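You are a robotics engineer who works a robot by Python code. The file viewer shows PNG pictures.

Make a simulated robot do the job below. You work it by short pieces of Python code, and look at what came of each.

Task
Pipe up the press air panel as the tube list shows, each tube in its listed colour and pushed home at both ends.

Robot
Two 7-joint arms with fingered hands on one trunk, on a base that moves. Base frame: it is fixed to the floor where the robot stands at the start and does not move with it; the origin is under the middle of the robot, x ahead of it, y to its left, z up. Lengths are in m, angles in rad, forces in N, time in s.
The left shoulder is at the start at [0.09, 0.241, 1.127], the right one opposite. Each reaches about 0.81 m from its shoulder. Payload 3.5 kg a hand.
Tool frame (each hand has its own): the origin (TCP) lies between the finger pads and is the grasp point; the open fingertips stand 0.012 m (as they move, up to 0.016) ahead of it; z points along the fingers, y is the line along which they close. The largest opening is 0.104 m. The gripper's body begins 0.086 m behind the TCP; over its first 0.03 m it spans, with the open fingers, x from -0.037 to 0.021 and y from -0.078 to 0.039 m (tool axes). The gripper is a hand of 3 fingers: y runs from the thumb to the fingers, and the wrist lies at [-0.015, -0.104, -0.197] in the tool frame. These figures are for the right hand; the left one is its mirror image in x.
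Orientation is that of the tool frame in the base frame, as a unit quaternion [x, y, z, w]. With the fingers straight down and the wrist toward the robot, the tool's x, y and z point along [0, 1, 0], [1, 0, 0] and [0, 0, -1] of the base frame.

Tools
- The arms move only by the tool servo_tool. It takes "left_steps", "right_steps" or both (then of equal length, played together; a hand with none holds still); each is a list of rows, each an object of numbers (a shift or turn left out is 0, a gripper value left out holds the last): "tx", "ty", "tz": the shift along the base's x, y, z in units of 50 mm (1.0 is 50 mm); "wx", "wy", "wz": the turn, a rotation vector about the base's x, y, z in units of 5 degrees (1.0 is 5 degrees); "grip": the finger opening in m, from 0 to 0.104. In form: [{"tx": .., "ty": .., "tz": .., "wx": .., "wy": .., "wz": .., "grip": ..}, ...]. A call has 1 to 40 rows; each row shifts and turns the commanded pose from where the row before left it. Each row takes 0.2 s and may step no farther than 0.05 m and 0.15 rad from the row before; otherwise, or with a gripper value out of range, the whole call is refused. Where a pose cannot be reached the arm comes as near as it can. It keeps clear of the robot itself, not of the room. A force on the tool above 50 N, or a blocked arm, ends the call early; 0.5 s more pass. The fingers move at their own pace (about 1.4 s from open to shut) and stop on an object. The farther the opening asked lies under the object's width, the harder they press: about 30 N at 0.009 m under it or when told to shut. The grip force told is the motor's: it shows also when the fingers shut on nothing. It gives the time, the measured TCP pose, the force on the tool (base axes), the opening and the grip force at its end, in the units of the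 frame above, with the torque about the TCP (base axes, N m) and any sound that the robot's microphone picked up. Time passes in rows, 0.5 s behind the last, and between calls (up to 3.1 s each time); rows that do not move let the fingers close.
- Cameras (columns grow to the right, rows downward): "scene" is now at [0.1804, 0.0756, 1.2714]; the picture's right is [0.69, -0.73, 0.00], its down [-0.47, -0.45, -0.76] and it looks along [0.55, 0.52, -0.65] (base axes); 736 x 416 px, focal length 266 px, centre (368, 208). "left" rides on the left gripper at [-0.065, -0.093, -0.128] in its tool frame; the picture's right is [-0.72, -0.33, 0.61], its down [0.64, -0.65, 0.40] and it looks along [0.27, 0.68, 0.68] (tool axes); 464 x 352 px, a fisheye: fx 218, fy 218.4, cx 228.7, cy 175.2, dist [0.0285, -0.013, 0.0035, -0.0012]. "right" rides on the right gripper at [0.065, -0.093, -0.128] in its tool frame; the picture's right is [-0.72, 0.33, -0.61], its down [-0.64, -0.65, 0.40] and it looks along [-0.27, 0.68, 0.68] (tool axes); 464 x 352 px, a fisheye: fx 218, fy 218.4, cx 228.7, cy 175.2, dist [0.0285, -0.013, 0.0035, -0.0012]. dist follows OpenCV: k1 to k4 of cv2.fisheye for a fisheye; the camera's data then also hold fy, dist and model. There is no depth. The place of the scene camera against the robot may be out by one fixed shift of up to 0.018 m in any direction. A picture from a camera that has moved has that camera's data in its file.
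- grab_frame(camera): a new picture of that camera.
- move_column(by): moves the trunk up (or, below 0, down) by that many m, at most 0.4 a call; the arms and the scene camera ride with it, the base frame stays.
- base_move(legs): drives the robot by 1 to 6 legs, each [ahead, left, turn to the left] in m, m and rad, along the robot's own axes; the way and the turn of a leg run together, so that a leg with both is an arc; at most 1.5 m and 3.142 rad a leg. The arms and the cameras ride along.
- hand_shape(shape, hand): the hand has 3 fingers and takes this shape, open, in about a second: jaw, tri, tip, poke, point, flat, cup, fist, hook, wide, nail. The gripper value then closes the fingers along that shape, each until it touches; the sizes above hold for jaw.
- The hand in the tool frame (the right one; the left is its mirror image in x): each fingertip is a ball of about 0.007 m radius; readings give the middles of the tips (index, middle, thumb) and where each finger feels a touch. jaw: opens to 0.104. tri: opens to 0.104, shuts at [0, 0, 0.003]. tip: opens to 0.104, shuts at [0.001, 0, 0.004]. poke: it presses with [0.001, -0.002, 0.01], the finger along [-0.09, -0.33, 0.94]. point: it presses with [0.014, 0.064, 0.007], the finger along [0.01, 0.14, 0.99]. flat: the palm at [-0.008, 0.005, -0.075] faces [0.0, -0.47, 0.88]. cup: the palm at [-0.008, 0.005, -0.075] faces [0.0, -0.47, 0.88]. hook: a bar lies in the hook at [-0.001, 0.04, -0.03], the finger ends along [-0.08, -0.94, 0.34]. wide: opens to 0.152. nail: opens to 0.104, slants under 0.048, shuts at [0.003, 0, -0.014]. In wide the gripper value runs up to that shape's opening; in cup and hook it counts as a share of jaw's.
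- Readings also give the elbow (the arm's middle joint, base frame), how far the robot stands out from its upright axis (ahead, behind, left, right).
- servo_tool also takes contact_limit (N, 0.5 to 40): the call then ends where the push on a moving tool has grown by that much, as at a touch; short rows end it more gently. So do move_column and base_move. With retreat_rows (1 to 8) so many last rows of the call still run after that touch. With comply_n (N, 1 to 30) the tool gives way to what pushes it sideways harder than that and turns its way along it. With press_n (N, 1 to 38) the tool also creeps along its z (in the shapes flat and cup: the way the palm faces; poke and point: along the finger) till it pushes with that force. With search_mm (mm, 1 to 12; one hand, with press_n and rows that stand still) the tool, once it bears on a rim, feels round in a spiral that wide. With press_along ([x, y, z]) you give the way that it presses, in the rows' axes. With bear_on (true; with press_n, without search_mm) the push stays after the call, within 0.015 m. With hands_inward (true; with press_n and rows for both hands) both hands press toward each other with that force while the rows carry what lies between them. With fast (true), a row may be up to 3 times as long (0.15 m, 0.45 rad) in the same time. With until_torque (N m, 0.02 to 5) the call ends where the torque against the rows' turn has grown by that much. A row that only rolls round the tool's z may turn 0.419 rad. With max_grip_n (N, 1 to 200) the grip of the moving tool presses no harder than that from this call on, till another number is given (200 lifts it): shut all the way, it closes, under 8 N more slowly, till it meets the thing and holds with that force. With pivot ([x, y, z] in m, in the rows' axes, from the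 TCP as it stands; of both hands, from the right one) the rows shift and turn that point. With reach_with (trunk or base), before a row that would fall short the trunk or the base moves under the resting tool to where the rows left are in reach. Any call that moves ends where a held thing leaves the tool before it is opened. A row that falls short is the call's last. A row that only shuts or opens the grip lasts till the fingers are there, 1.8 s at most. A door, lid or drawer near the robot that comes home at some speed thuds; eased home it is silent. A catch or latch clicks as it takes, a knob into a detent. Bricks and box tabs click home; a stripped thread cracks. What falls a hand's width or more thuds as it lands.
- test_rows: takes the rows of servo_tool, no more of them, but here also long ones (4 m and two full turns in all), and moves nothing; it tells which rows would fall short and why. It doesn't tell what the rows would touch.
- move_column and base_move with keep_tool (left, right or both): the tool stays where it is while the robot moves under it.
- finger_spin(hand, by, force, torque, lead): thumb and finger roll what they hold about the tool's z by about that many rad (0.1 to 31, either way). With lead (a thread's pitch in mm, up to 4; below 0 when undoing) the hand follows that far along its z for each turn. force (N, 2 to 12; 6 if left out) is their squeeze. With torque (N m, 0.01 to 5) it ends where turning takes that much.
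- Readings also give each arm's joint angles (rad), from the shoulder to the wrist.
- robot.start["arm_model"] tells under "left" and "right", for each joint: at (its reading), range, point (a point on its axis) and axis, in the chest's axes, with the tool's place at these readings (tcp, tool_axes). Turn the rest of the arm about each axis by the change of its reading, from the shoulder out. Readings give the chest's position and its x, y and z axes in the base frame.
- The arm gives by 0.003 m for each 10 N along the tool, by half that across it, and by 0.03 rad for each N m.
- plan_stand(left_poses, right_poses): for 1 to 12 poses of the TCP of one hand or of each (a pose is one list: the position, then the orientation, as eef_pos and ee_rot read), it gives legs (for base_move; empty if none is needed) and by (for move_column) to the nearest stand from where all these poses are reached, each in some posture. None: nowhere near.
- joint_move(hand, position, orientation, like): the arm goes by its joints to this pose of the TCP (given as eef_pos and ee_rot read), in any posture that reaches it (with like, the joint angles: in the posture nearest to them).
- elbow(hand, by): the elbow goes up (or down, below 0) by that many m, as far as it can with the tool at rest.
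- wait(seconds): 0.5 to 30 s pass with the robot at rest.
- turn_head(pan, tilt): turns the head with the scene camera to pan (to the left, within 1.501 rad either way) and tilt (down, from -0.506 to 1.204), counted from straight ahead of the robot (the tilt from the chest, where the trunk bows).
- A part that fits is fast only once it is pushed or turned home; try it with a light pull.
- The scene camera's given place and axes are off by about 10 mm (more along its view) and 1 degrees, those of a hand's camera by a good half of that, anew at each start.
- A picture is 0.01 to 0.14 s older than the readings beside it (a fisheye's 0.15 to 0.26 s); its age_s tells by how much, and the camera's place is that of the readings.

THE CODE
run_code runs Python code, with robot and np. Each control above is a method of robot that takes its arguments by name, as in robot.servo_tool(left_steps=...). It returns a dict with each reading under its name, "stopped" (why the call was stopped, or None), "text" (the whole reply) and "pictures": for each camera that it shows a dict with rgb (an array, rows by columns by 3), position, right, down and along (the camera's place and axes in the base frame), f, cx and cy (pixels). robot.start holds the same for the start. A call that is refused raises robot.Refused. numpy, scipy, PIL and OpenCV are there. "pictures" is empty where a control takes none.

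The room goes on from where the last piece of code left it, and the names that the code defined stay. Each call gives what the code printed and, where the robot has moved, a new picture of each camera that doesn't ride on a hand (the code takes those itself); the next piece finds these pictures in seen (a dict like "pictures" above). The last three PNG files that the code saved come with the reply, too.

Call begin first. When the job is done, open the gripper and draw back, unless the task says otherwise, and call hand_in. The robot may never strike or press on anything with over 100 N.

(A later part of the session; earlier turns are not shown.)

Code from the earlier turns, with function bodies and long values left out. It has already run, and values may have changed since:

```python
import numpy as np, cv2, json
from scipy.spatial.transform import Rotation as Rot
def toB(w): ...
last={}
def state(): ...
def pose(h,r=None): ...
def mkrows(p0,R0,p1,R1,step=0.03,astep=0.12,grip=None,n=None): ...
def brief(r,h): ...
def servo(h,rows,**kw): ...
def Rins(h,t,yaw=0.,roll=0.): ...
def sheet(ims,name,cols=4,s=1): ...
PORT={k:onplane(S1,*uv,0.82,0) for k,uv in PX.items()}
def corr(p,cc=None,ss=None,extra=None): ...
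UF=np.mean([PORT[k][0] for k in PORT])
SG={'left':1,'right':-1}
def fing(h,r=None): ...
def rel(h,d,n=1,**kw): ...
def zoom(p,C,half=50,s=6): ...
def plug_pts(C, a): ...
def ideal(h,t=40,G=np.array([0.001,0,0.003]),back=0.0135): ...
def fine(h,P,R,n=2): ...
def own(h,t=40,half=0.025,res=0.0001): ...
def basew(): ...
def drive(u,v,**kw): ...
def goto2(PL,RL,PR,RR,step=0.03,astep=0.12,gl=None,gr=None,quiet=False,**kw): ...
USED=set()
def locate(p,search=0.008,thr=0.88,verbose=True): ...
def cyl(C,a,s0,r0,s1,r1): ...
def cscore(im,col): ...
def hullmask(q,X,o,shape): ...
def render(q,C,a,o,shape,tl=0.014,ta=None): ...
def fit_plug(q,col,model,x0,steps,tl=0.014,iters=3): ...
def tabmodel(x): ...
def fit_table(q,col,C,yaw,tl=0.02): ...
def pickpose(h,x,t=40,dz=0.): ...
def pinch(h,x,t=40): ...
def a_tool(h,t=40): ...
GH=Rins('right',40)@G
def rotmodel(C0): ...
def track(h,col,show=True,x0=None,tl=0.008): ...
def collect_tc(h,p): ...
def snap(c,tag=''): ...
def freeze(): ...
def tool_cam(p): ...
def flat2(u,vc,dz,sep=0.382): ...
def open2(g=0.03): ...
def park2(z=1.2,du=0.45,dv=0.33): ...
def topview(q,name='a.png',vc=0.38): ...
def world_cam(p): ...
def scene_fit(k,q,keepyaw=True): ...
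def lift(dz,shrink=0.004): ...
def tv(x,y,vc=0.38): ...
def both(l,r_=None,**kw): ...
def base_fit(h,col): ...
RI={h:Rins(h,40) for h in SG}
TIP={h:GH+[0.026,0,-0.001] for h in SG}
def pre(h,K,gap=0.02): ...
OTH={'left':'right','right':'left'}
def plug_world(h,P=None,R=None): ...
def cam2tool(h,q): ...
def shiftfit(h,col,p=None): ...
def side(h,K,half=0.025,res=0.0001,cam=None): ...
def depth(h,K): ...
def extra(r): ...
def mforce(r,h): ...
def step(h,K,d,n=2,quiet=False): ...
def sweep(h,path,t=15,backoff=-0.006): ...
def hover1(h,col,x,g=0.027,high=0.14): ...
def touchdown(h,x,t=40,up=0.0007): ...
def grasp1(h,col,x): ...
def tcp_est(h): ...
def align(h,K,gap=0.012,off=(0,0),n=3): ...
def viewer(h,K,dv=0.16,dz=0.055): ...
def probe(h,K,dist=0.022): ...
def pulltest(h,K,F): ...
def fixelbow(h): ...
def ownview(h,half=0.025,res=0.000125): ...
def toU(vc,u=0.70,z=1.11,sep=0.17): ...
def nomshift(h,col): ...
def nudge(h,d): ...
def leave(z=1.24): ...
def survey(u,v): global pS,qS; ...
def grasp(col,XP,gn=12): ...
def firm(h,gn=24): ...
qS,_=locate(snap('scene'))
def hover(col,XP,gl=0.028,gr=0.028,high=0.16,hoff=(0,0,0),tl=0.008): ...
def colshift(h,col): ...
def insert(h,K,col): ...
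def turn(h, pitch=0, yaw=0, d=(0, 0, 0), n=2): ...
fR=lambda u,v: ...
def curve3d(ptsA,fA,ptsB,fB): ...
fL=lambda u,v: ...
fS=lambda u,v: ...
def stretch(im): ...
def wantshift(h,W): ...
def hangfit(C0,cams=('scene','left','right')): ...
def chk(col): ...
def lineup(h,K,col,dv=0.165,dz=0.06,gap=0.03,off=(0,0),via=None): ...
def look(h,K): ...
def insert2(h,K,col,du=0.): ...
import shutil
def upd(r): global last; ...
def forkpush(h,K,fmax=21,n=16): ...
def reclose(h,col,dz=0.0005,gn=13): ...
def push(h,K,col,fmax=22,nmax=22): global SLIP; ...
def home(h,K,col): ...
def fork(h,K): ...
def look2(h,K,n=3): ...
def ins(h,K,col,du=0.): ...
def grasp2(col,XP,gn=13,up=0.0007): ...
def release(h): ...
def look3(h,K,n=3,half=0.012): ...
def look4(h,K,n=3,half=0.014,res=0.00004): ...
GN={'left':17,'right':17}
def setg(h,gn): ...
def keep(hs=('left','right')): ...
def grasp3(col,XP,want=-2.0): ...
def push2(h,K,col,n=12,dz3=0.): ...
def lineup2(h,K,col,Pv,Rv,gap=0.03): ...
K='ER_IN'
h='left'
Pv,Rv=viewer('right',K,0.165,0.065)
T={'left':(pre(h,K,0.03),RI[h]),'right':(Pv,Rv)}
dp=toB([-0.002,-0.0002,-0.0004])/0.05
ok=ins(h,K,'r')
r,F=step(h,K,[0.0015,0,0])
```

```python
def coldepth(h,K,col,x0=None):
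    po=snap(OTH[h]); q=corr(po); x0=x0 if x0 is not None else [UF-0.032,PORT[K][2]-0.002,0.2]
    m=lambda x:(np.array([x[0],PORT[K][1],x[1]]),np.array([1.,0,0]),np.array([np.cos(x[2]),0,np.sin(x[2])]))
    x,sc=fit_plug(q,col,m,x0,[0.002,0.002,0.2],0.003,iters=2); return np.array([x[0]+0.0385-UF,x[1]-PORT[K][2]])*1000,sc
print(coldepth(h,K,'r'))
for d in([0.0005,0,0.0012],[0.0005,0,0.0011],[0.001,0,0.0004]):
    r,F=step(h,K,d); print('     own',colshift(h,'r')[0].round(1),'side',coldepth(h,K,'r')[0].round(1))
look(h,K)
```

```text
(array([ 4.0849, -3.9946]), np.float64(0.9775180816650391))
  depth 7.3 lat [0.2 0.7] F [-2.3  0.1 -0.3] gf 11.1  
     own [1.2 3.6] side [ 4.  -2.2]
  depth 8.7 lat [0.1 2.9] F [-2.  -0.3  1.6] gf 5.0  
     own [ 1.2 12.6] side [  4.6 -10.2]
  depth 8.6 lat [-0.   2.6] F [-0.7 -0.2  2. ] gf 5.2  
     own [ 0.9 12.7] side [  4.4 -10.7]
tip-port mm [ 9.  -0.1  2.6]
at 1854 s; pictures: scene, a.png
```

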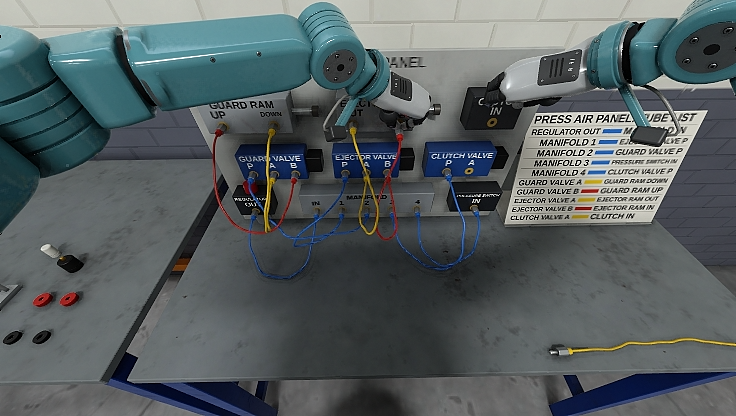

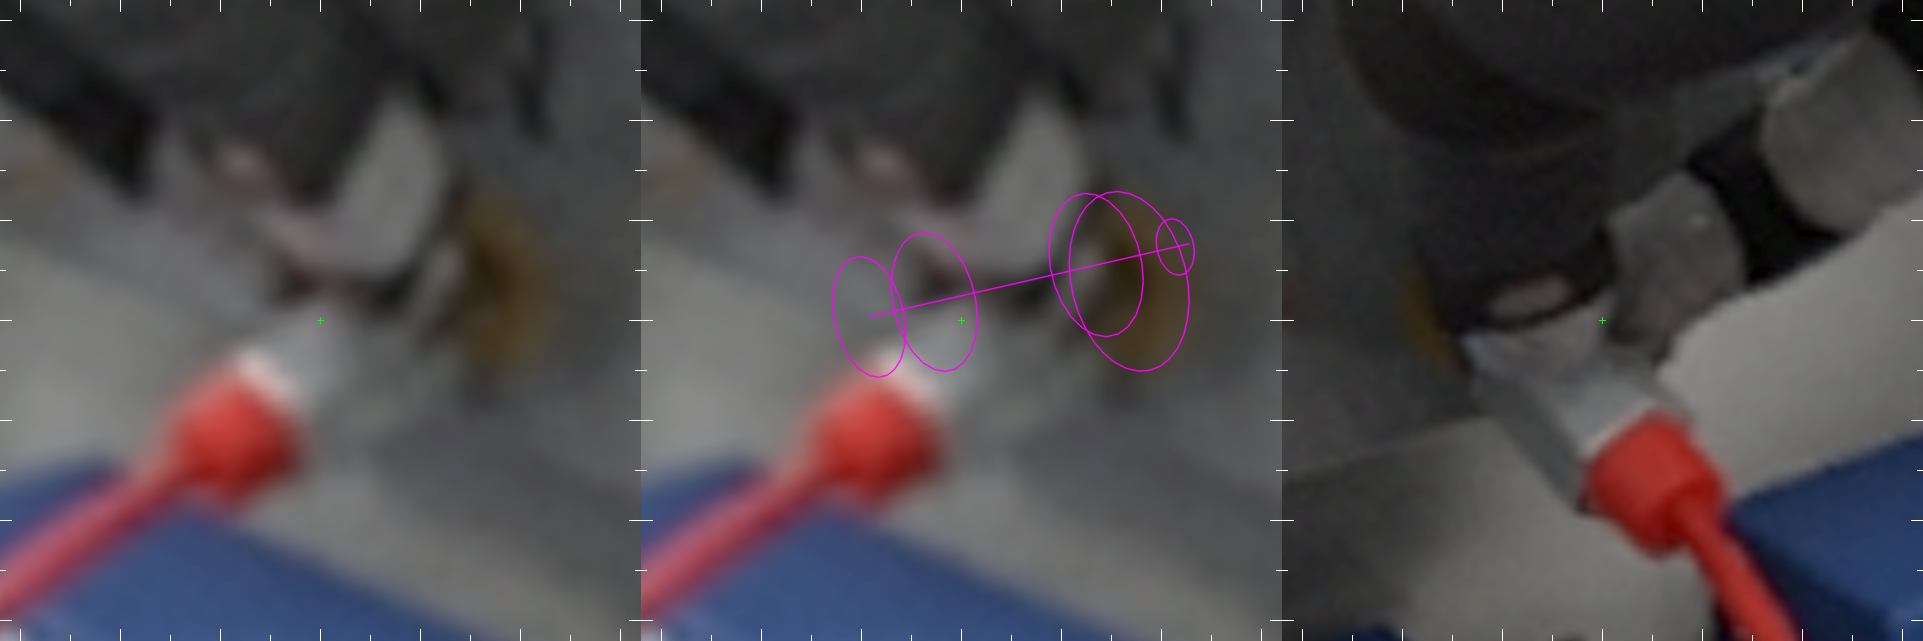

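```python
dd,sc=coldepth(h,K,'r',[0.774,1.1725,0.45]); print(dd,sc)
Cc=np.array([UF-0.0385+dd[0]/1000,PORT[K][1],PORT[K][2]+dd[1]/1000])
th=np.arcsin(-dd[1]/1000/0.036); a=np.array([np.cos(th),0,np.sin(th)]); nrm=np.array([-a[2],0,a[0]]); print(np.degrees(th))
Gp=Cc+0.0115*a-0.0013*nrm
Rg=Rins(h,48); Pg=Gp-Rg@RI[h].T@GH; print(Pg,pose(h)[0],tcp_est(h))
P0=tcp_est(h)-[0,0,0.0010]; R0=pose(h)[1]
rows=[{'grip':0.025}]+mkrows(P0,R0,Pg,Rg,n=4)+[{}]
r=servo(h,rows,max_grip_n=13); brief(r,h)
s,sc=colshift(h,'r'); d2,sc2=coldepth(h,K,'r',[Cc[0],Cc[2],0.45]); print('own',s,sc,'side',d2,sc2)
if sc>0.9 and abs(s[0]+0.9)<3 and -4<s[1]<0.5:
    r=servo(h,[{'grip':0.0},{},{},{},{}],max_grip_n=7); r=setg(h,12); brief(r,h); fing(h); print(colshift(h,'r'),coldepth(h,K,'r',[Cc[0],Cc[2],0.45]))
look(h,K)
```

```text
[  4.4322 -10.6561] 0.9682800769805908
17.217717013255676
[0.7826 0.5154 1.1788] [0.7884 0.5154 1.1912] [0.7883 0.515  1.1911]
left t 1856.0 pos [0.7842 0.516  1.1784] F [-0.6 -0.2  0.4] w 0.0253 gf 0.1 stop None
own [-0.277  -0.9593] 0.9445075988769531 side [ 2.2075 -8.4788] 0.9720285534858704
left t 1858.6 pos [0.7843 0.5158 1.1787] F [0.2 0.5 0.1] w 0.0102 gf 12.2 stop None
  tips [[-0.0009, 0.0137, 0.0049], [0.0086, -0.0014, -0.0579], [0.0, -0.0118, 0.0032]] touch [[-0.0009, 0.009, 0.0038], None, [-0.001, -0.007, 0.0034]] w 0.0102 gf 12.2
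(array([-0.1148, -0.4015]), np.float64(0.9318526983261108)) (array([  1.4864, -10.2461]), np.float64(0.9586619734764099))
tip-port mm [ 5.3  0.5 -6. ]
at 1859 s; pictures: scene, a.png
```

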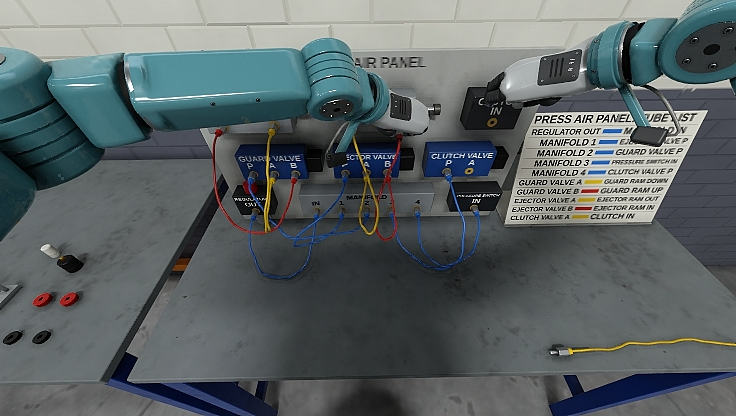

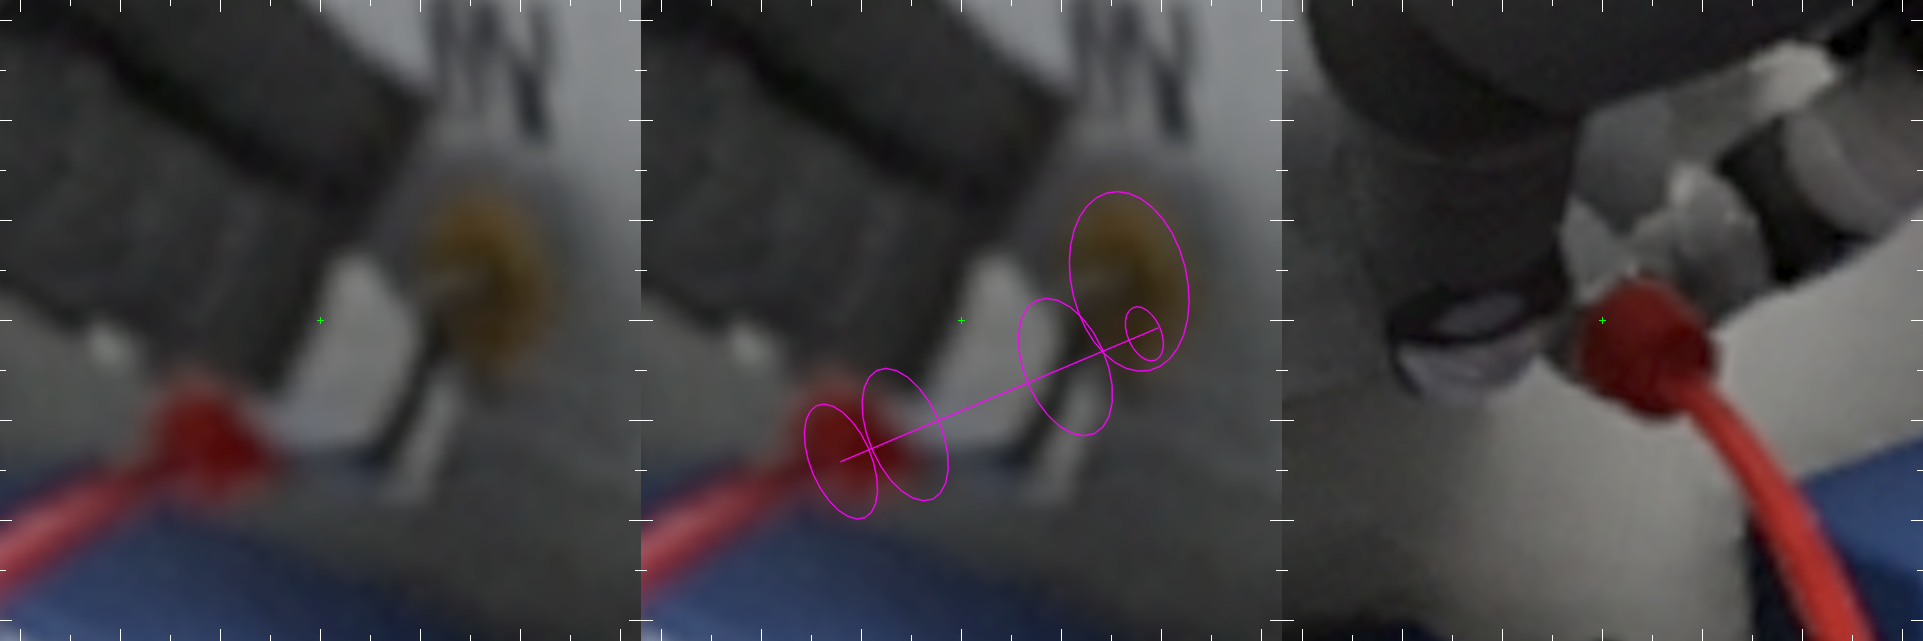

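```python
def swing(h,K,deg,n=5,d=(0,0,0)):
    P,R=pose(h); M=PORT[K].copy(); Q=Rot.from_euler('y',deg,degrees=True).as_matrix()
    rows=mkrows(P,R,M+Q@(P-M)+np.array(d),Q@R,n=n)+[{},{}]
    r=servo(h,rows); print(mforce(r,h).round(1),r['stopped'],r[h+'_grip_force']); return r
swing(h,K,9,4); print(colshift(h,'r'),coldepth(h,K,'r',[0.771,1.179,0.3]))
swing(h,K,6,3); print(colshift(h,'r'),coldepth(h,K,'r',[0.771,1.183,0.2])); fing(h); print(last['left_joint angles'])
look(h,K)
```

```text
[ 0.2 -0.2 -0.5] None 12.5
(array([-0.1314, -0.4786]), np.float64(0.953632116317749)) (array([ 0.3383, -3.7386]), np.float64(0.9720439314842224))
[ 0.4 -0.1  0.3] None 12.1
(array([-0.1692, -0.0476]), np.float64(0.9652547240257263)) (array([-0.1462,  0.7053]), np.float64(0.9568438529968262))
  tips [[-0.0009, 0.0137, 0.0049], [0.0086, -0.0014, -0.0579], [0.0, -0.0118, 0.0032]] touch [[-0.001, 0.0086, 0.0045], None, [-0.0009, -0.0075, 0.0028]] w 0.0103 gf 12.1
[1.721, 0.216, -1.597, 1.297, 1.513, -0.768, -0.614]
tip-port mm [ 4.3  0.5 -6.5]
at 1862 s; pictures: scene, a.png
```

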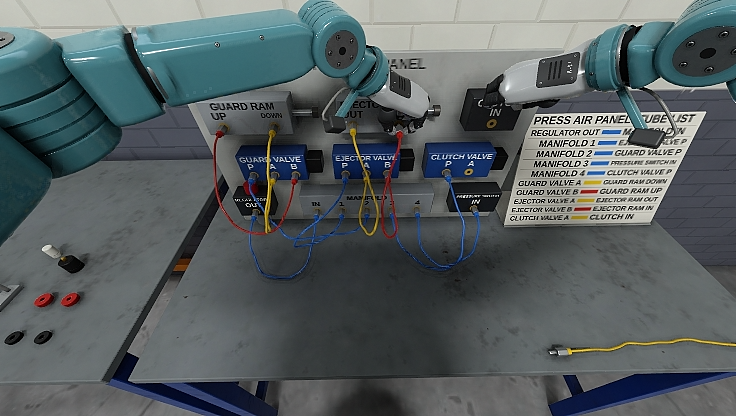

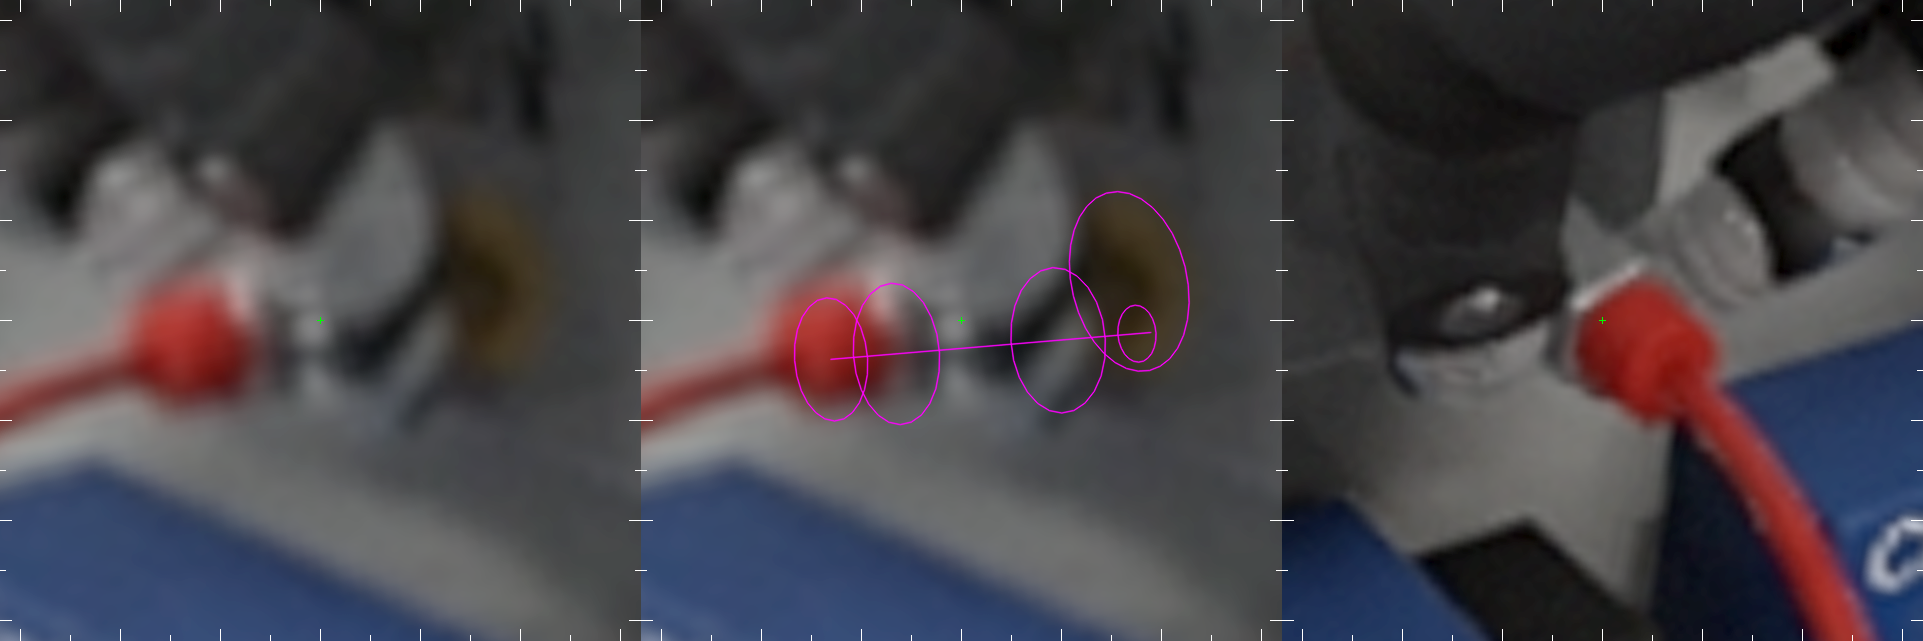

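```python
def push3(h,K,col,n=16,x0=None):
    log=[]; snapd=False; s0,_=colshift(h,col); why=''
    dd=coldepth(h,K,col,x0)[0]
    for i in range(n):
        r,F=step(h,K,[0.0015,0,0],quiet=True); s,sc=colshift(h,col); dd,sc2=coldepth(h,K,col,[UF-0.0385+dd[0]/1000+0.001,PORT[K][2]+dd[1]/1000,0.2])
        log.append('%.1f/%.1f,%.1f:%s(%.1f,%.1f)g%.0f'%(depth(h,K)*1000,dd[0],dd[1],F.round(0).astype(int).tolist(),s[0],s[1],r[h+'_grip_force']))
        if 'snap' in (r.get('heard') or ''): snapd=True
        if r['stopped']: why=r['stopped']; break
        if snapd and F[0]<-9: break
        if not snapd and dd[0]<5.5 and F[0]<-6.5: why='jam'; break
        if not snapd and (s[1]-s0[1]>2.5 or abs(s[0]-s0[0])>3.5): why='slip'; break
        if F[0]<-17: why='force'; break
    print(' | '.join(log),snapd,why); fing(h); ok=False
    if snapd:
        ok=pulltest(h,K,F)
        if ok: release(h); USED.add(K); fixelbow(h)
        state(); sheet(side(h,K)[:1]+[side(h,K,cam=h)[0]],'a.png',2,1.3)
    elif dd[0]>7.5 and F[0]<-5:
        servo(h,[{'grip':0.026,'tx':float(toB([-0.002,0,0])[0]/0.05),'ty':float(toB([-0.002,0,0])[1]/0.05)},{},{}]); print('LET GO half in'); look(h,K)
    else: look(h,K)
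    return ok
nudge(h,[0,0,-0.0003])
print(push3(h,K,'r',x0=[0.770,1.1835,0.2]))
```

```text
[heard snap at 1871.3]
4.8/1.9,-0.0:[0, 0, 0](0.0,-0.3)g12 | 4.8/2.5,-0.9:[-1, 0, 0](0.5,0.4)g12 | 6.2/3.6,-0.7:[-3, -1, 0](0.7,0.6)g12 | 7.9/3.9,-0.3:[-4, 0, 0](0.7,0.1)g12 | 10.2/5.7,0.1:[-4, -1, 0](0.6,0.1)g12 | 10.6/6.9,-0.3:[-4, -1, 0](0.7,0.1)g12 | 10.8/6.9,-0.6:[-5, 0, -1](0.9,0.2)g12 | 12.9/7.6,-0.8:[-7, -1, 0](1.1,0.4)g12 | 12.9/8.2,-1.2:[-8, 0, 0](1.0,0.6)g12 | 13.4/9.6,-0.2:[-10, 0, -1](1.2,0.6)g12 | 14.8/10.2,-0.5:[-11, 0, 0](1.5,0.8)g12 | 16.7/13.5,-0.4:[-9, 0, 0](1.0,0.4)g12 True 
  tips [[-0.0006, 0.0127, 0.0029], [0.0081, -0.0033, -0.0579], [-0.0018, -0.0133, 0.0029]] touch [[-0.0009, 0.0083, 0.0039], None, [-0.0027, -0.0082, 0.0032]] w 0.0111 gf 11.9
pull 17.7:-4.3 | 17.4:-4.1 | 15.1:0.5 | 14.6:3.0 holds
view from right dist 0.33 dir [ 0.63  0.72 -0.28]
view from left dist 0.256 dir [ 0.73 -0.36 -0.58]
True
at 1880 s; pictures: scene, a.png
```

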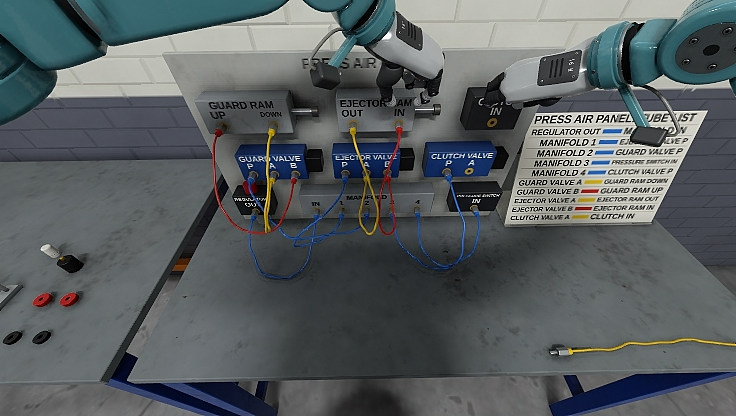

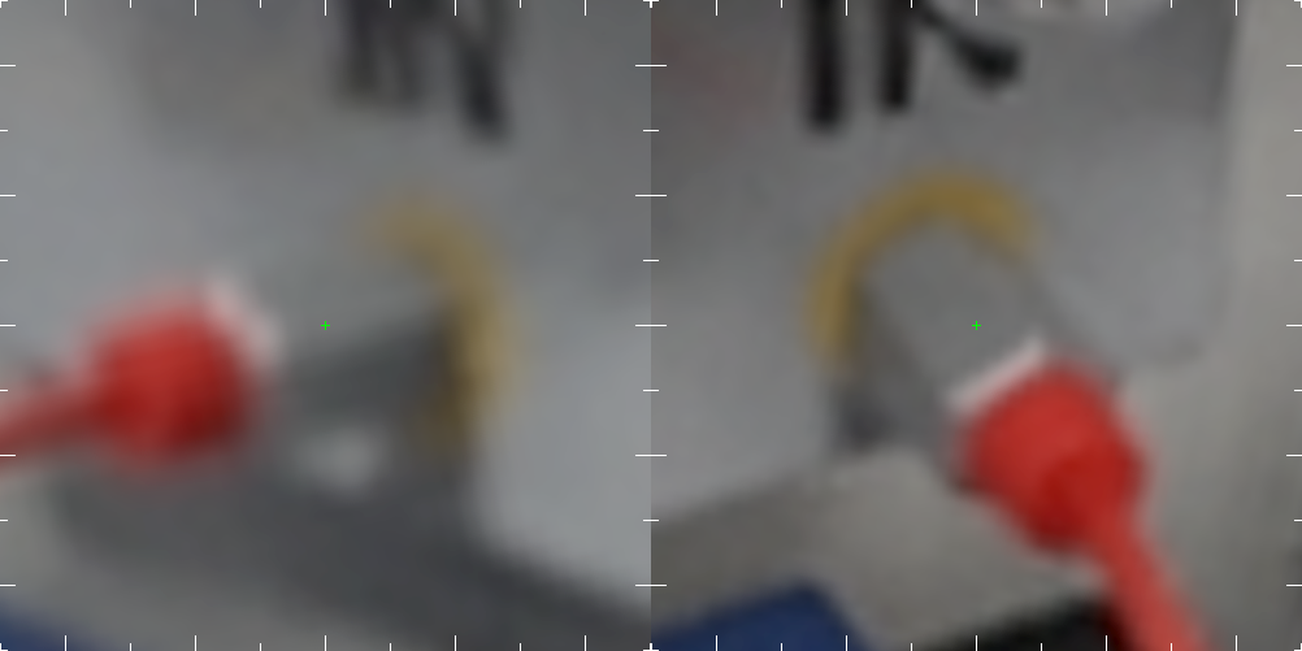

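```python
for hh in SG: servo(hh,[{'grip':0.027}],max_grip_n=13)
leave(1.27); park2(z=1.22,du=0.44)
drive(0.05,0.55)
survey(-0.005,-0.005)
XP=scene_fit('y1',qS)
ims=hover('y',XP,gl=0.026,gr=0.026)
sheet(ims,'a.png',2,1.3)
```

```text
base [0.0507 0.5507 0.0014] None
base [-0.004  -0.0096 -0.0006] None
locate: few 2
[1.941, 1.438, -1.609, 2.288, 1.258, -1.124, -0.016] [1.428, 1.379, -1.056, 2.271, 1.236, -1.218, -0.044]
y1 left [0.4821 0.1886] 89.7 0.9
y1 right [ 0.4841 -0.1949] -91.4 0.849
[1.251, 0.367, -1.941, 1.56, 0.412, -1.62, 1.292] [0.983, 0.382, -1.56, 1.539, 0.129, -1.7, 1.031]
left hand-cam shift [0.1 0.3] tube dyaw 5.6 0.989
right hand-cam shift [ 1.8 -1.2] tube dyaw -10.8 0.984
at 1897 s; pictures: scene, a.png
```

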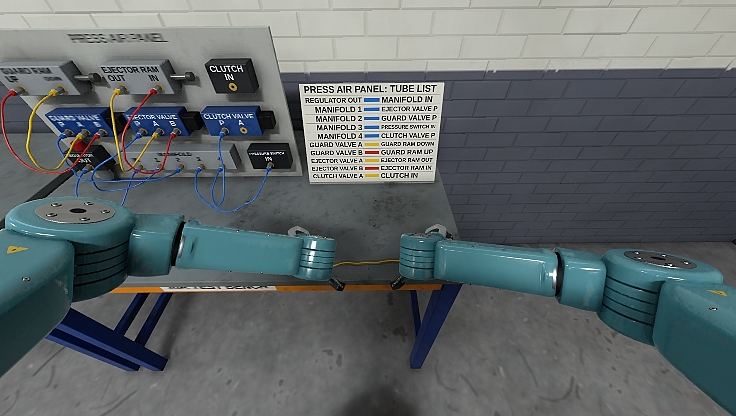

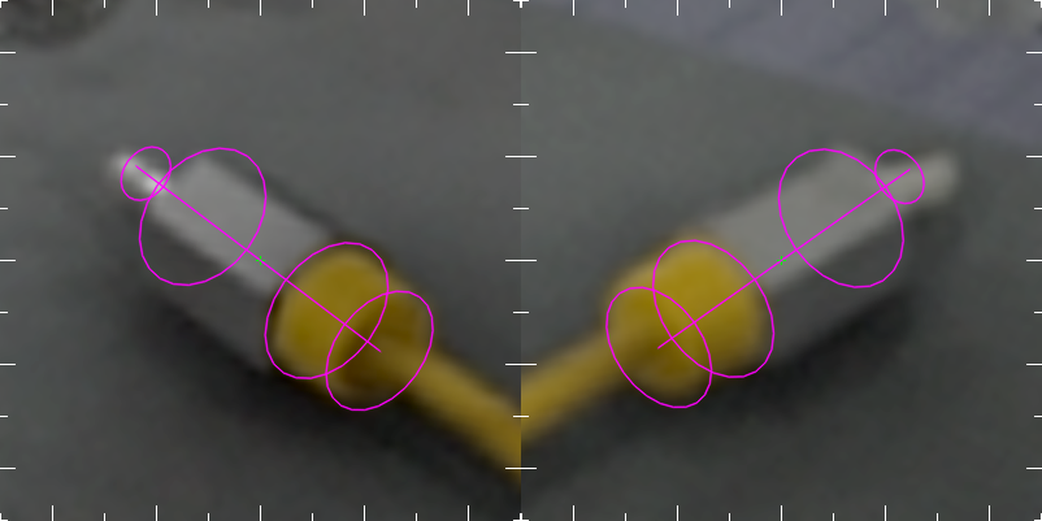

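```python
XP['left'][2]+=np.radians(2); XP['right'][2]-=np.radians(6); XP['right'][:2]+=[0.0005,-0.0003]
grasp3('y',XP)
sheet([ownview('left',0.025,0.0001),ownview('right',0.025,0.0001)],'a.png',2,1.0)
```

```text
left touch z 0.8723 True xy err [-0.2 -0.3]
  lowered [-0.4 -1.6] [0.3 0.2 0.5]
  open [-0.  -1.9] [0.1 1.5 0.1] soft [-1.3 -1. ] left t 1904.7 pos [0.4814 0.1989 0.8726] F [-0.7  0.3  2.4] w 0.0092 gf 3.9 stop None
right touch z 0.8712 True xy err [-1.1  0.4]
  open [-0.8 -2.8] [ 0.1 -0.5  1.2] soft [-0.9 -2.3] right t 1911.1 pos [ 0.4834 -0.206   0.8711] F [-0.1 -0.3  2. ] w 0.0163 gf 3.1 stop None
left col [-0.9 -1.6] 0.97 w 0.0086 gf 7.5 | right col [-1.1 -2.5] 0.97 w 0.0142 gf 8.5 | 
  tips [[-0.0005, 0.0117, 0.004], [0.0096, -0.0022, -0.0571], [0.0004, -0.0144, 0.0029]] touch [[-0.0008, 0.0078, 0.005], None, [0.0002, -0.0077, 0.0035]] w 0.0086 gf 7.5
  tips [[-0.0002, 0.0129, 0.0037], [-0.008, -0.0024, -0.0584], [-0.0001, -0.0132, 0.0033]] touch [[-0.0001, 0.0093, 0.0038], None, [0.0006, -0.0076, 0.0037]] w 0.0142 gf 8.5
at 1912 s; pictures: scene, a.png
```

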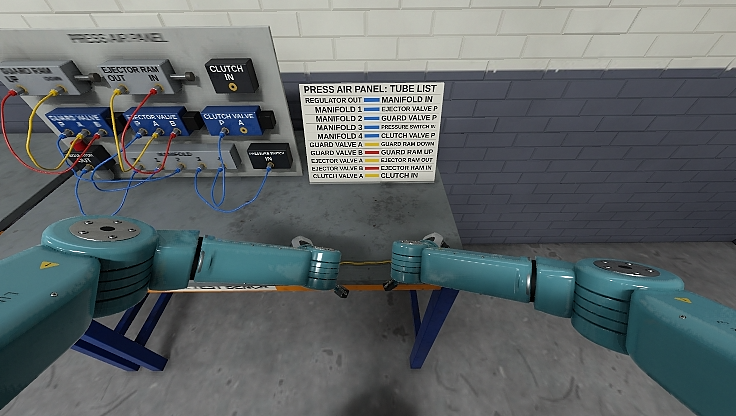

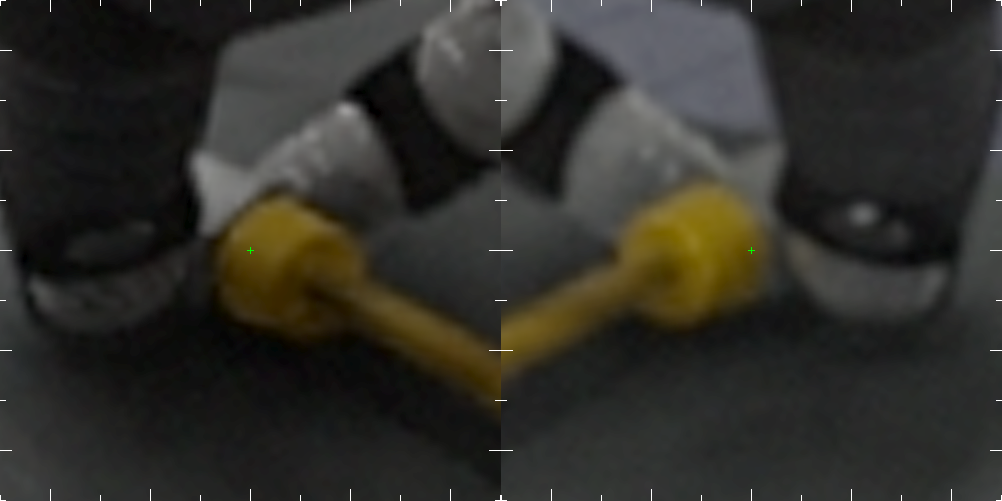

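```python
keep(); lift(0.10,0.010); keep(); chk('y')
toU(-0.003,z=1.16); keep(); chk('y')
b=basew(); upd(robot.base_move(legs=[[0.17,0.27,0.0]])); drive(0.19,0.28); keep(); chk('y')
for h in SG: fixelbow(h)
print(pose('left')[0],pose('right')[0])
K='CV_A'; h='left'; lineup(h,K,'y',dz=0.07); keep(); shutil.copy('a.png','b.png')
rel(h,[0.0075,0,0],3); state(); print((tcp_est(h)+TIP[h]-PORT[K])*1000); chk('y')
sheet(look4(h,K),'a.png',2,1.0)
```

```text
keep left 7.5 -> 11.6
  keep right 7.3 -> 12.3
  tips [[-0.0012, 0.0117, 0.0045], [0.0095, -0.0023, -0.0575], [-0.0001, -0.0129, 0.0033]] touch [[-0.0011, 0.0076, 0.0042], None, [-0.0004, -0.0087, 0.0033]] w 0.0089 gf 12.8
  tips [[0.0013, 0.0132, 0.0037], [-0.008, -0.0024, -0.0584], [0.0005, -0.0115, 0.0035]] touch [[0.0022, 0.0088, 0.0037], None, [0.001, -0.0067, 0.0025]] w 0.0111 gf 12.5
left col [-0.8 -1.4] 0.96 w 0.0089 gf 12.8 | right col [-1.5 -2.1] 0.94 w 0.0111 gf 12.5 | 
left col [-0.2 -0.3] 0.95 w 0.0088 gf 12.2 | right col [-1.6 -2.1] 0.95 w 0.0111 gf 12.0 | 
base [0.1923 0.2805 0.0014] None
left col [-0.8 -0.3] 0.94 w 0.0087 gf 12.2 | right col [-1.2 -2.5] 0.9 w 0.0119 gf 11.8 | 
[0.6982 0.3734 1.1603] [0.7006 0.2031 1.16  ]
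align errs [[-0.8, 1.1, 1.0], [-1.0, -0.6, -0.3], [0.2, 0.3, -1.0]] final [ 0.2  0.4 -0.8] 
left col [-0.8 -0.1] 0.96 w 0.0092 gf 12.1 | right col [-0.7 -2.4] 0.94 w 0.0134 gf 12.0 | 
[1.267, 0.597, -1.363, 1.644, 1.096, -0.691, -0.719] [1.485, 0.791, -1.578, 1.974, 0.634, -0.705, -0.155]
tip-port mm [-12.7   0.2   0.7]
left t 1934.0 pos [0.7754 0.3442 1.0696] F [0.2 0.  0.7] w 0.0092 gf 12.6 stop None
[-5.5161 -0.4511  0.9084]
left col [-0.8 -0. ] 0.96 w 0.0092 gf 12.3 | right col [-0.5 -2.4] 0.93 w 0.0134 gf 12.3 | 
gap 5.4
at 1935 s; pictures: scene, b.png, a.png
```

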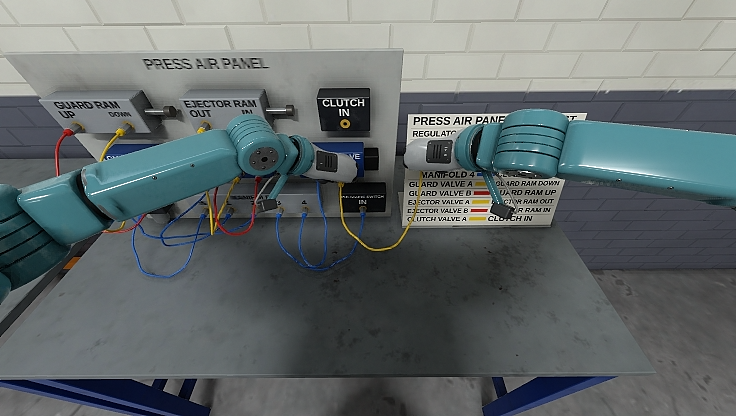

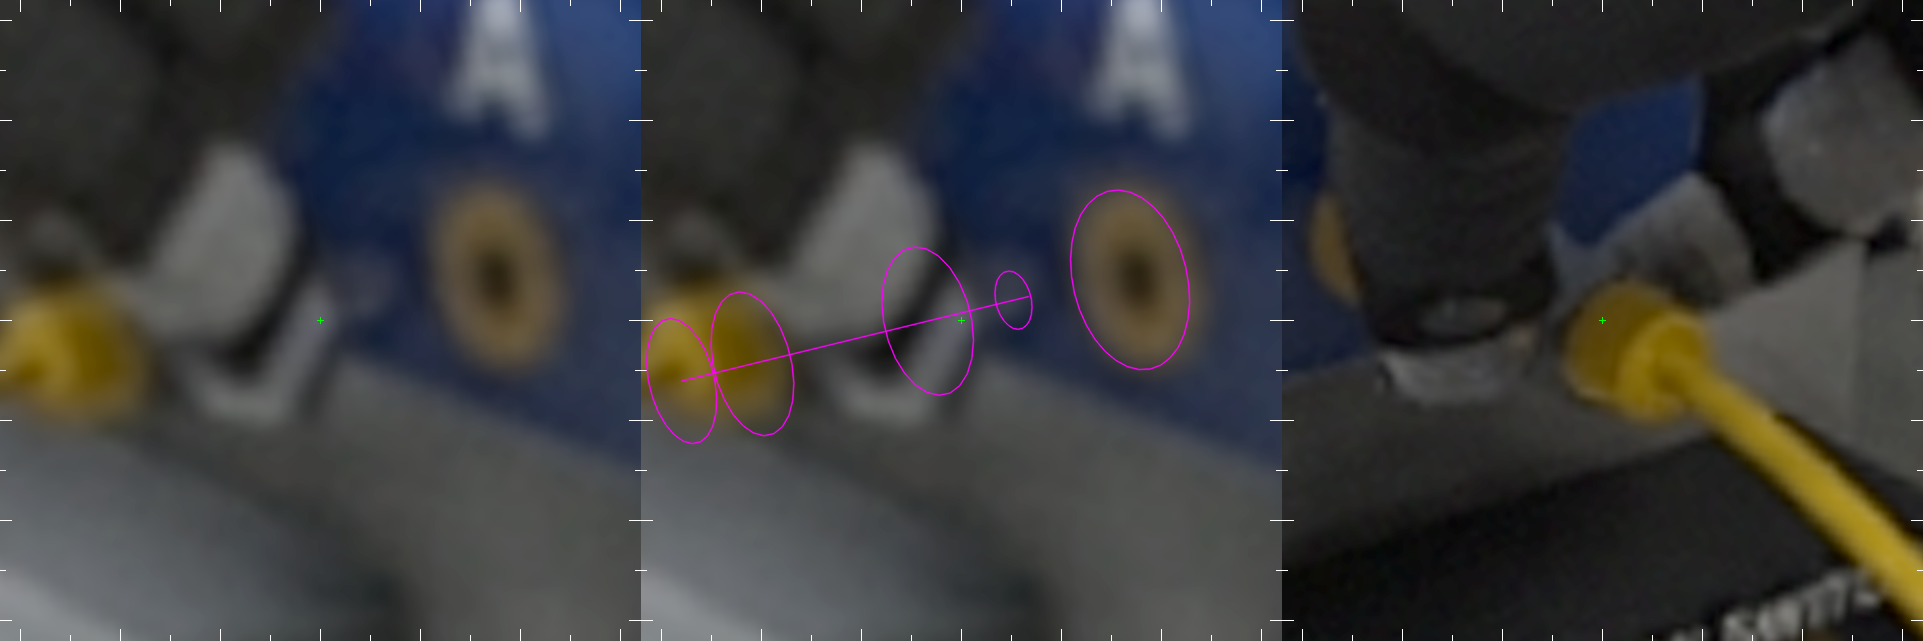

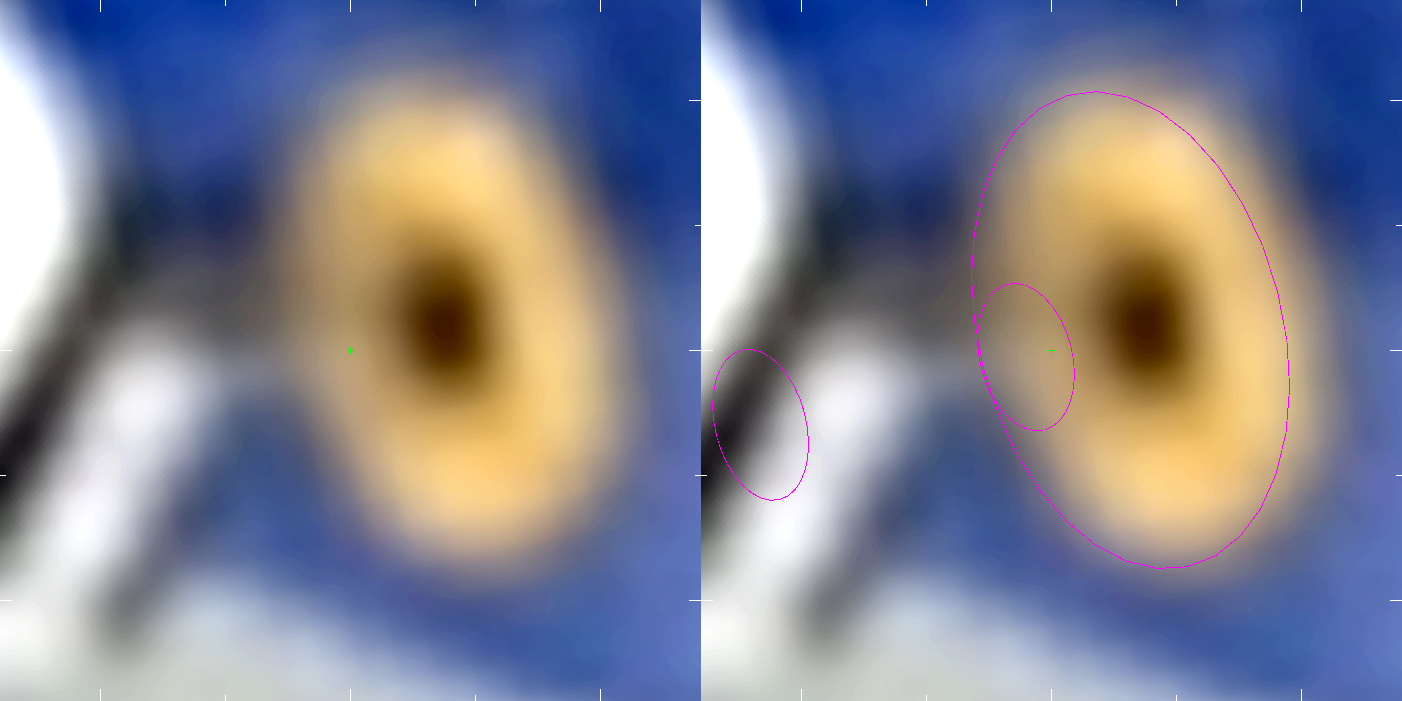

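```python
nudge(h,[0.001,-0.0004,-0.0020]); state(); print((tcp_est(h)+TIP[h]-PORT[K])*1000,coldepth(h,K,'y',[0.765,PORT[K][2],0.2])); chk('y')
sheet(look4(h,K),'a.png',2,1.0)
```

```text
[-3.6452 -0.8861 -1.0936] (array([-5.4887,  0.4724]), np.float64(0.9848374128341675))
left col [-0.8 -0. ] 0.96 w 0.0092 gf 12.1 | right col [-0.6 -2.4] 0.93 w 0.0134 gf 11.9 | 
gap 3.5
at 1936 s; pictures: scene, a.png
```

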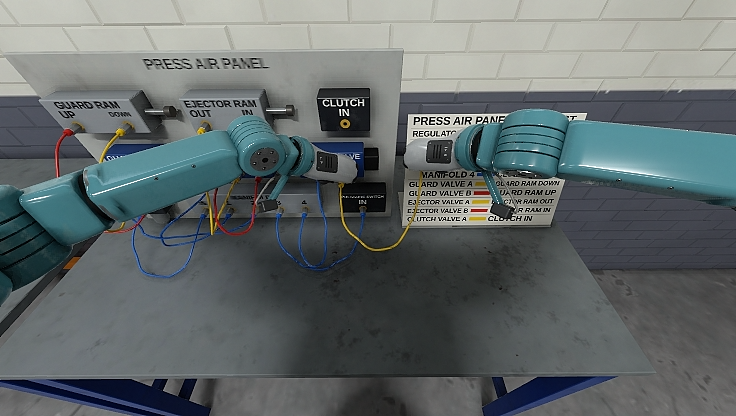

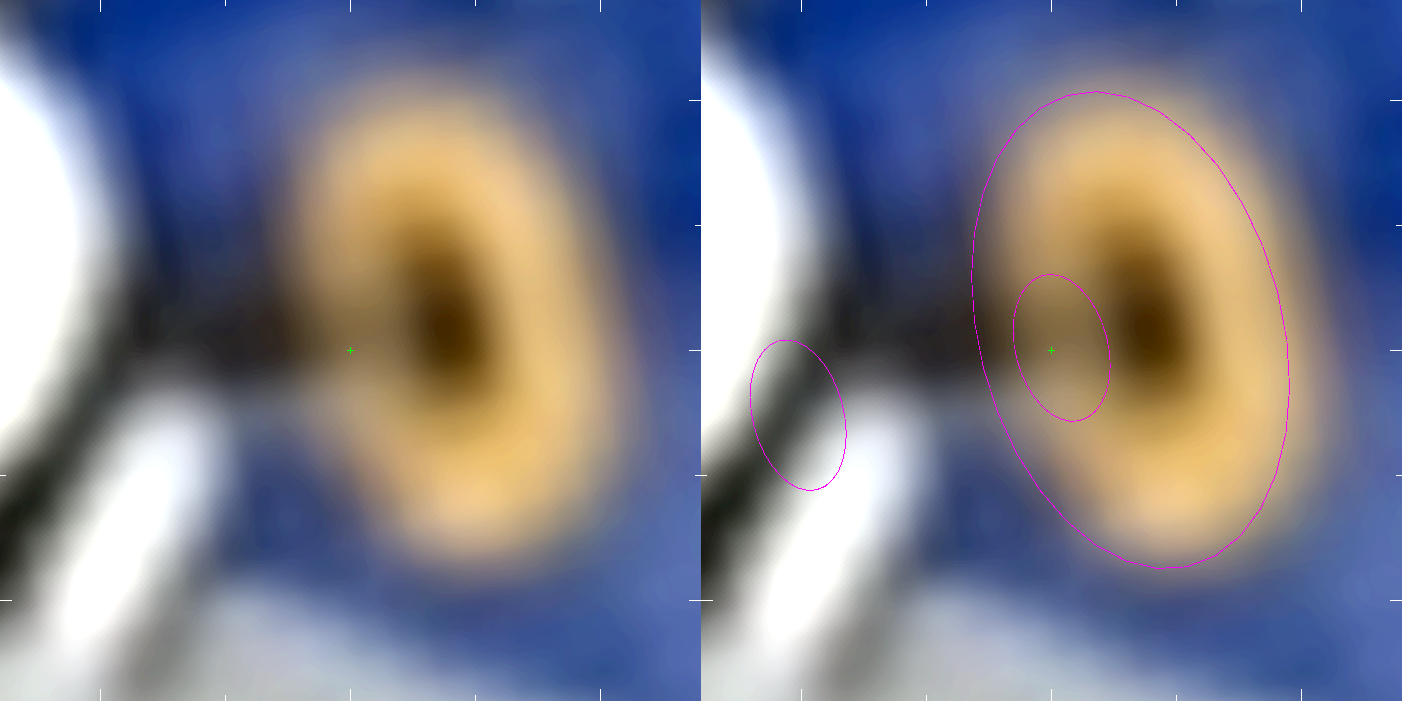

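```python
def ins3(h,K,col,gn=14,d=(0,0,0)):
    dp=toB(np.array(d)+[-0.001,0,0])/0.05
    servo(h,[{'grip':0.0,'tx':float(dp[0]),'ty':float(dp[1]),'tz':float(dp[2])}],max_grip_n=gn); GN[h]=gn
    s0,_=colshift(h,col); dep=probe(h,K,0.016); s,sc=colshift(h,col); print('collar',s0.round(1),'->',s.round(1),round(sc,2))
    if dep>0.003 and np.linalg.norm(s-s0)<2.2: return push3(h,K,col,x0=[UF-0.0385+dep-0.001,PORT[K][2],0.2])
    nudge(h,[-0.004,0,0]); sheet(look4(h,K),'a.png',2,1.0); return False
ok=ins3(h,K,'y',14,(0,-0.0003,-0.0002)); print(ok); chk('y')
```

```text
left t 1938.8 pos [0.7853 0.3432 1.0672] F [-0.9  0.  -0.3] w 0.009 gf 9.3 stop stopped in row 8 (left hand): the force on the tool changed by as much as was asked; the commanded pose now lies on the row's line, as far along as the tool got
probe depth 5.4 lat [-1.2 -1.3] 
collar [-0.7  0. ] -> [-0.5 -0.2] 0.96
   [heard snap at 1946.5]
7.2/5.9,-0.1:[-2, 0, 0](-0.1,0.3)g13 | 7.6/6.9,0.0:[-4, 0, 0](-0.0,0.2)g14 | 9.9/9.4,-0.4:[-3, 0, 0](-0.0,0.4)g14 | 10.6/9.8,0.7:[-5, 0, 0](0.2,0.3)g14 | 11.1/10.1,1.0:[-6, 0, 0](0.2,0.3)g14 | 12.7/10.9,0.5:[-8, 0, 0](0.5,0.6)g14 | 13.6/10.3,0.7:[-10, 1, 1](0.2,0.9)g14 | 13.6/11.1,1.2:[-11, 0, 0](0.3,0.7)g14 | 15.3/13.3,1.3:[-9, -1, 1](0.1,0.8)g14 | 17.7/14.2,1.9:[-10, 1, 1](0.1,0.8)g13 True 
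  tips [[-0.0013, 0.0105, 0.0042], [0.0087, -0.0021, -0.0597], [-0.001, -0.0138, 0.0029]] touch [[-0.0015, 0.0076, 0.0028], None, [-0.0013, -0.0093, 0.004]] w 0.0085 gf 13.4
pull 17.9:-6.0 | 16.6:-0.9 | 16.4:2.7 holds
view from right dist 0.333 dir [ 0.63  0.72 -0.3 ]
view from left dist 0.254 dir [ 0.77 -0.36 -0.53]
True
left col [7.1 1. ] 0.43 w 0.029 gf 0.0 | right col [-0.6 -2.5] 0.93 w 0.0128 gf 12.3 |
at 1955 s; pictures: scene, a.png
```

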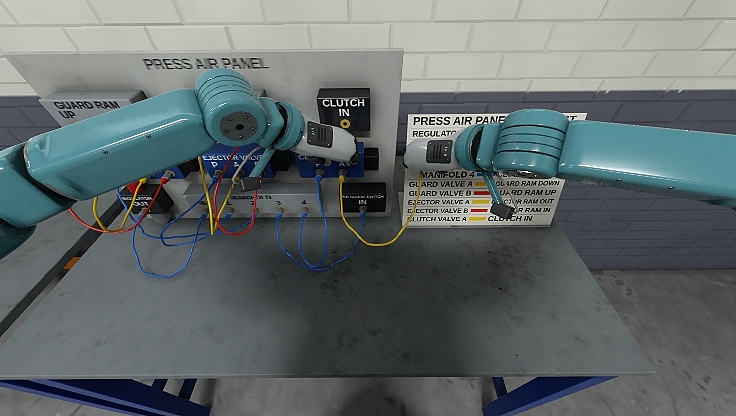

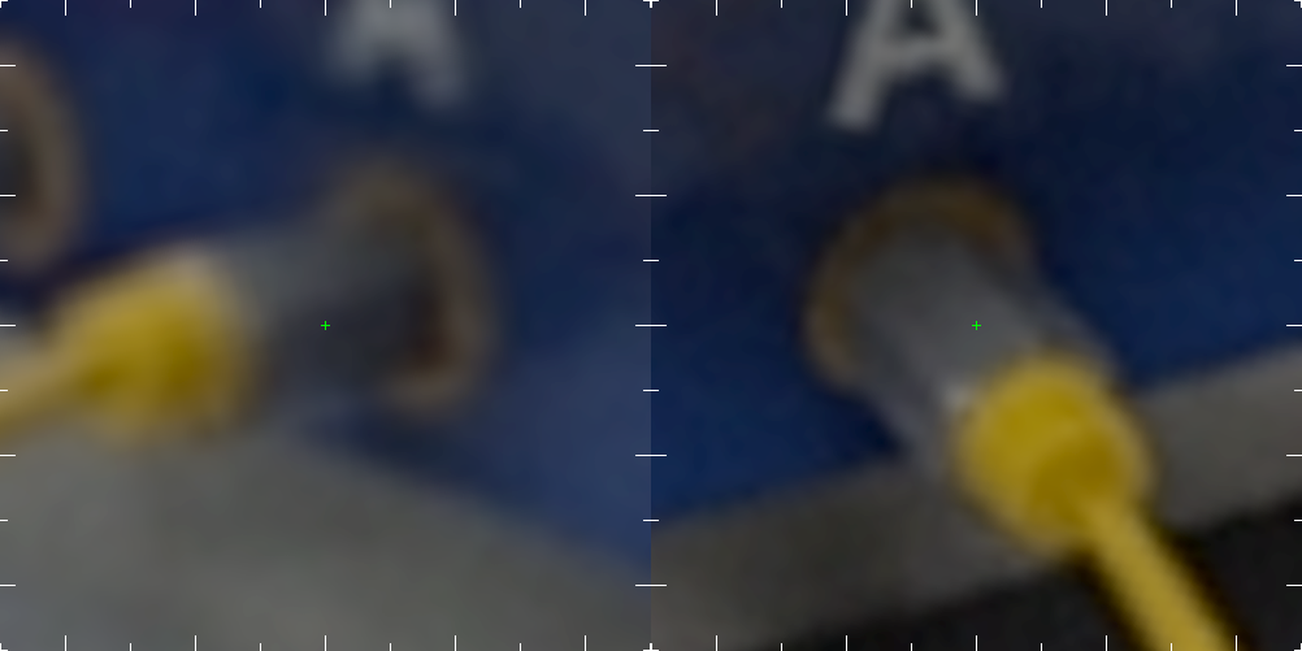

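```python
K='CL_IN'; h='right'
goto2([0.69,0.42,1.26],Rins('left',48,5),[0.72,0.24,1.17],RI['right'],step=0.025,quiet=True)
lineup(h,K,'y',dz=0.07); shutil.copy('a.png','b.png')
rel(h,[0.0075,0,-0.001],3); state(); print((tcp_est(h)+TIP[h]-PORT[K])*1000,colshift(h,'y'),last['right_grip_force'],coldepth(h,K,'y',[0.765,PORT[K][2],0.2]))
sheet(look4(h,K),'a.png',2,1.0)
```

```text
align errs [[-1.5, -1.9, 0.8], [0.4, -0.0, -1.1], [0.1, 0.3, 0.6]] final [0.2 0.3 0.7] 
left col [-7.4  1.7] 0.37 w 0.029 gf 0.1 | right col [-0.9 -2.5] 0.95 w 0.0127 gf 12.0 | 
[1.489, 1.037, -1.171, 1.951, 1.281, -0.846, -0.764] [1.702, 0.319, -1.576, 1.529, 1.23, -0.754, -0.421]
tip-port mm [-12.7  -1.1  -0.5]
right t 1962.7 pos [0.775  0.3306 1.1871] F [ 0.3 -0.3  0. ] w 0.0127 gf 11.9 stop None
[-4.9733  1.0619 -0.752 ] (array([-0.7979, -2.4818]), np.float64(0.9500025510787964)) 12.3 (array([-2.3884,  0.7669]), np.float64(0.970281183719635))
gap 4.8
at 1963 s; pictures: scene, b.png, a.png
```

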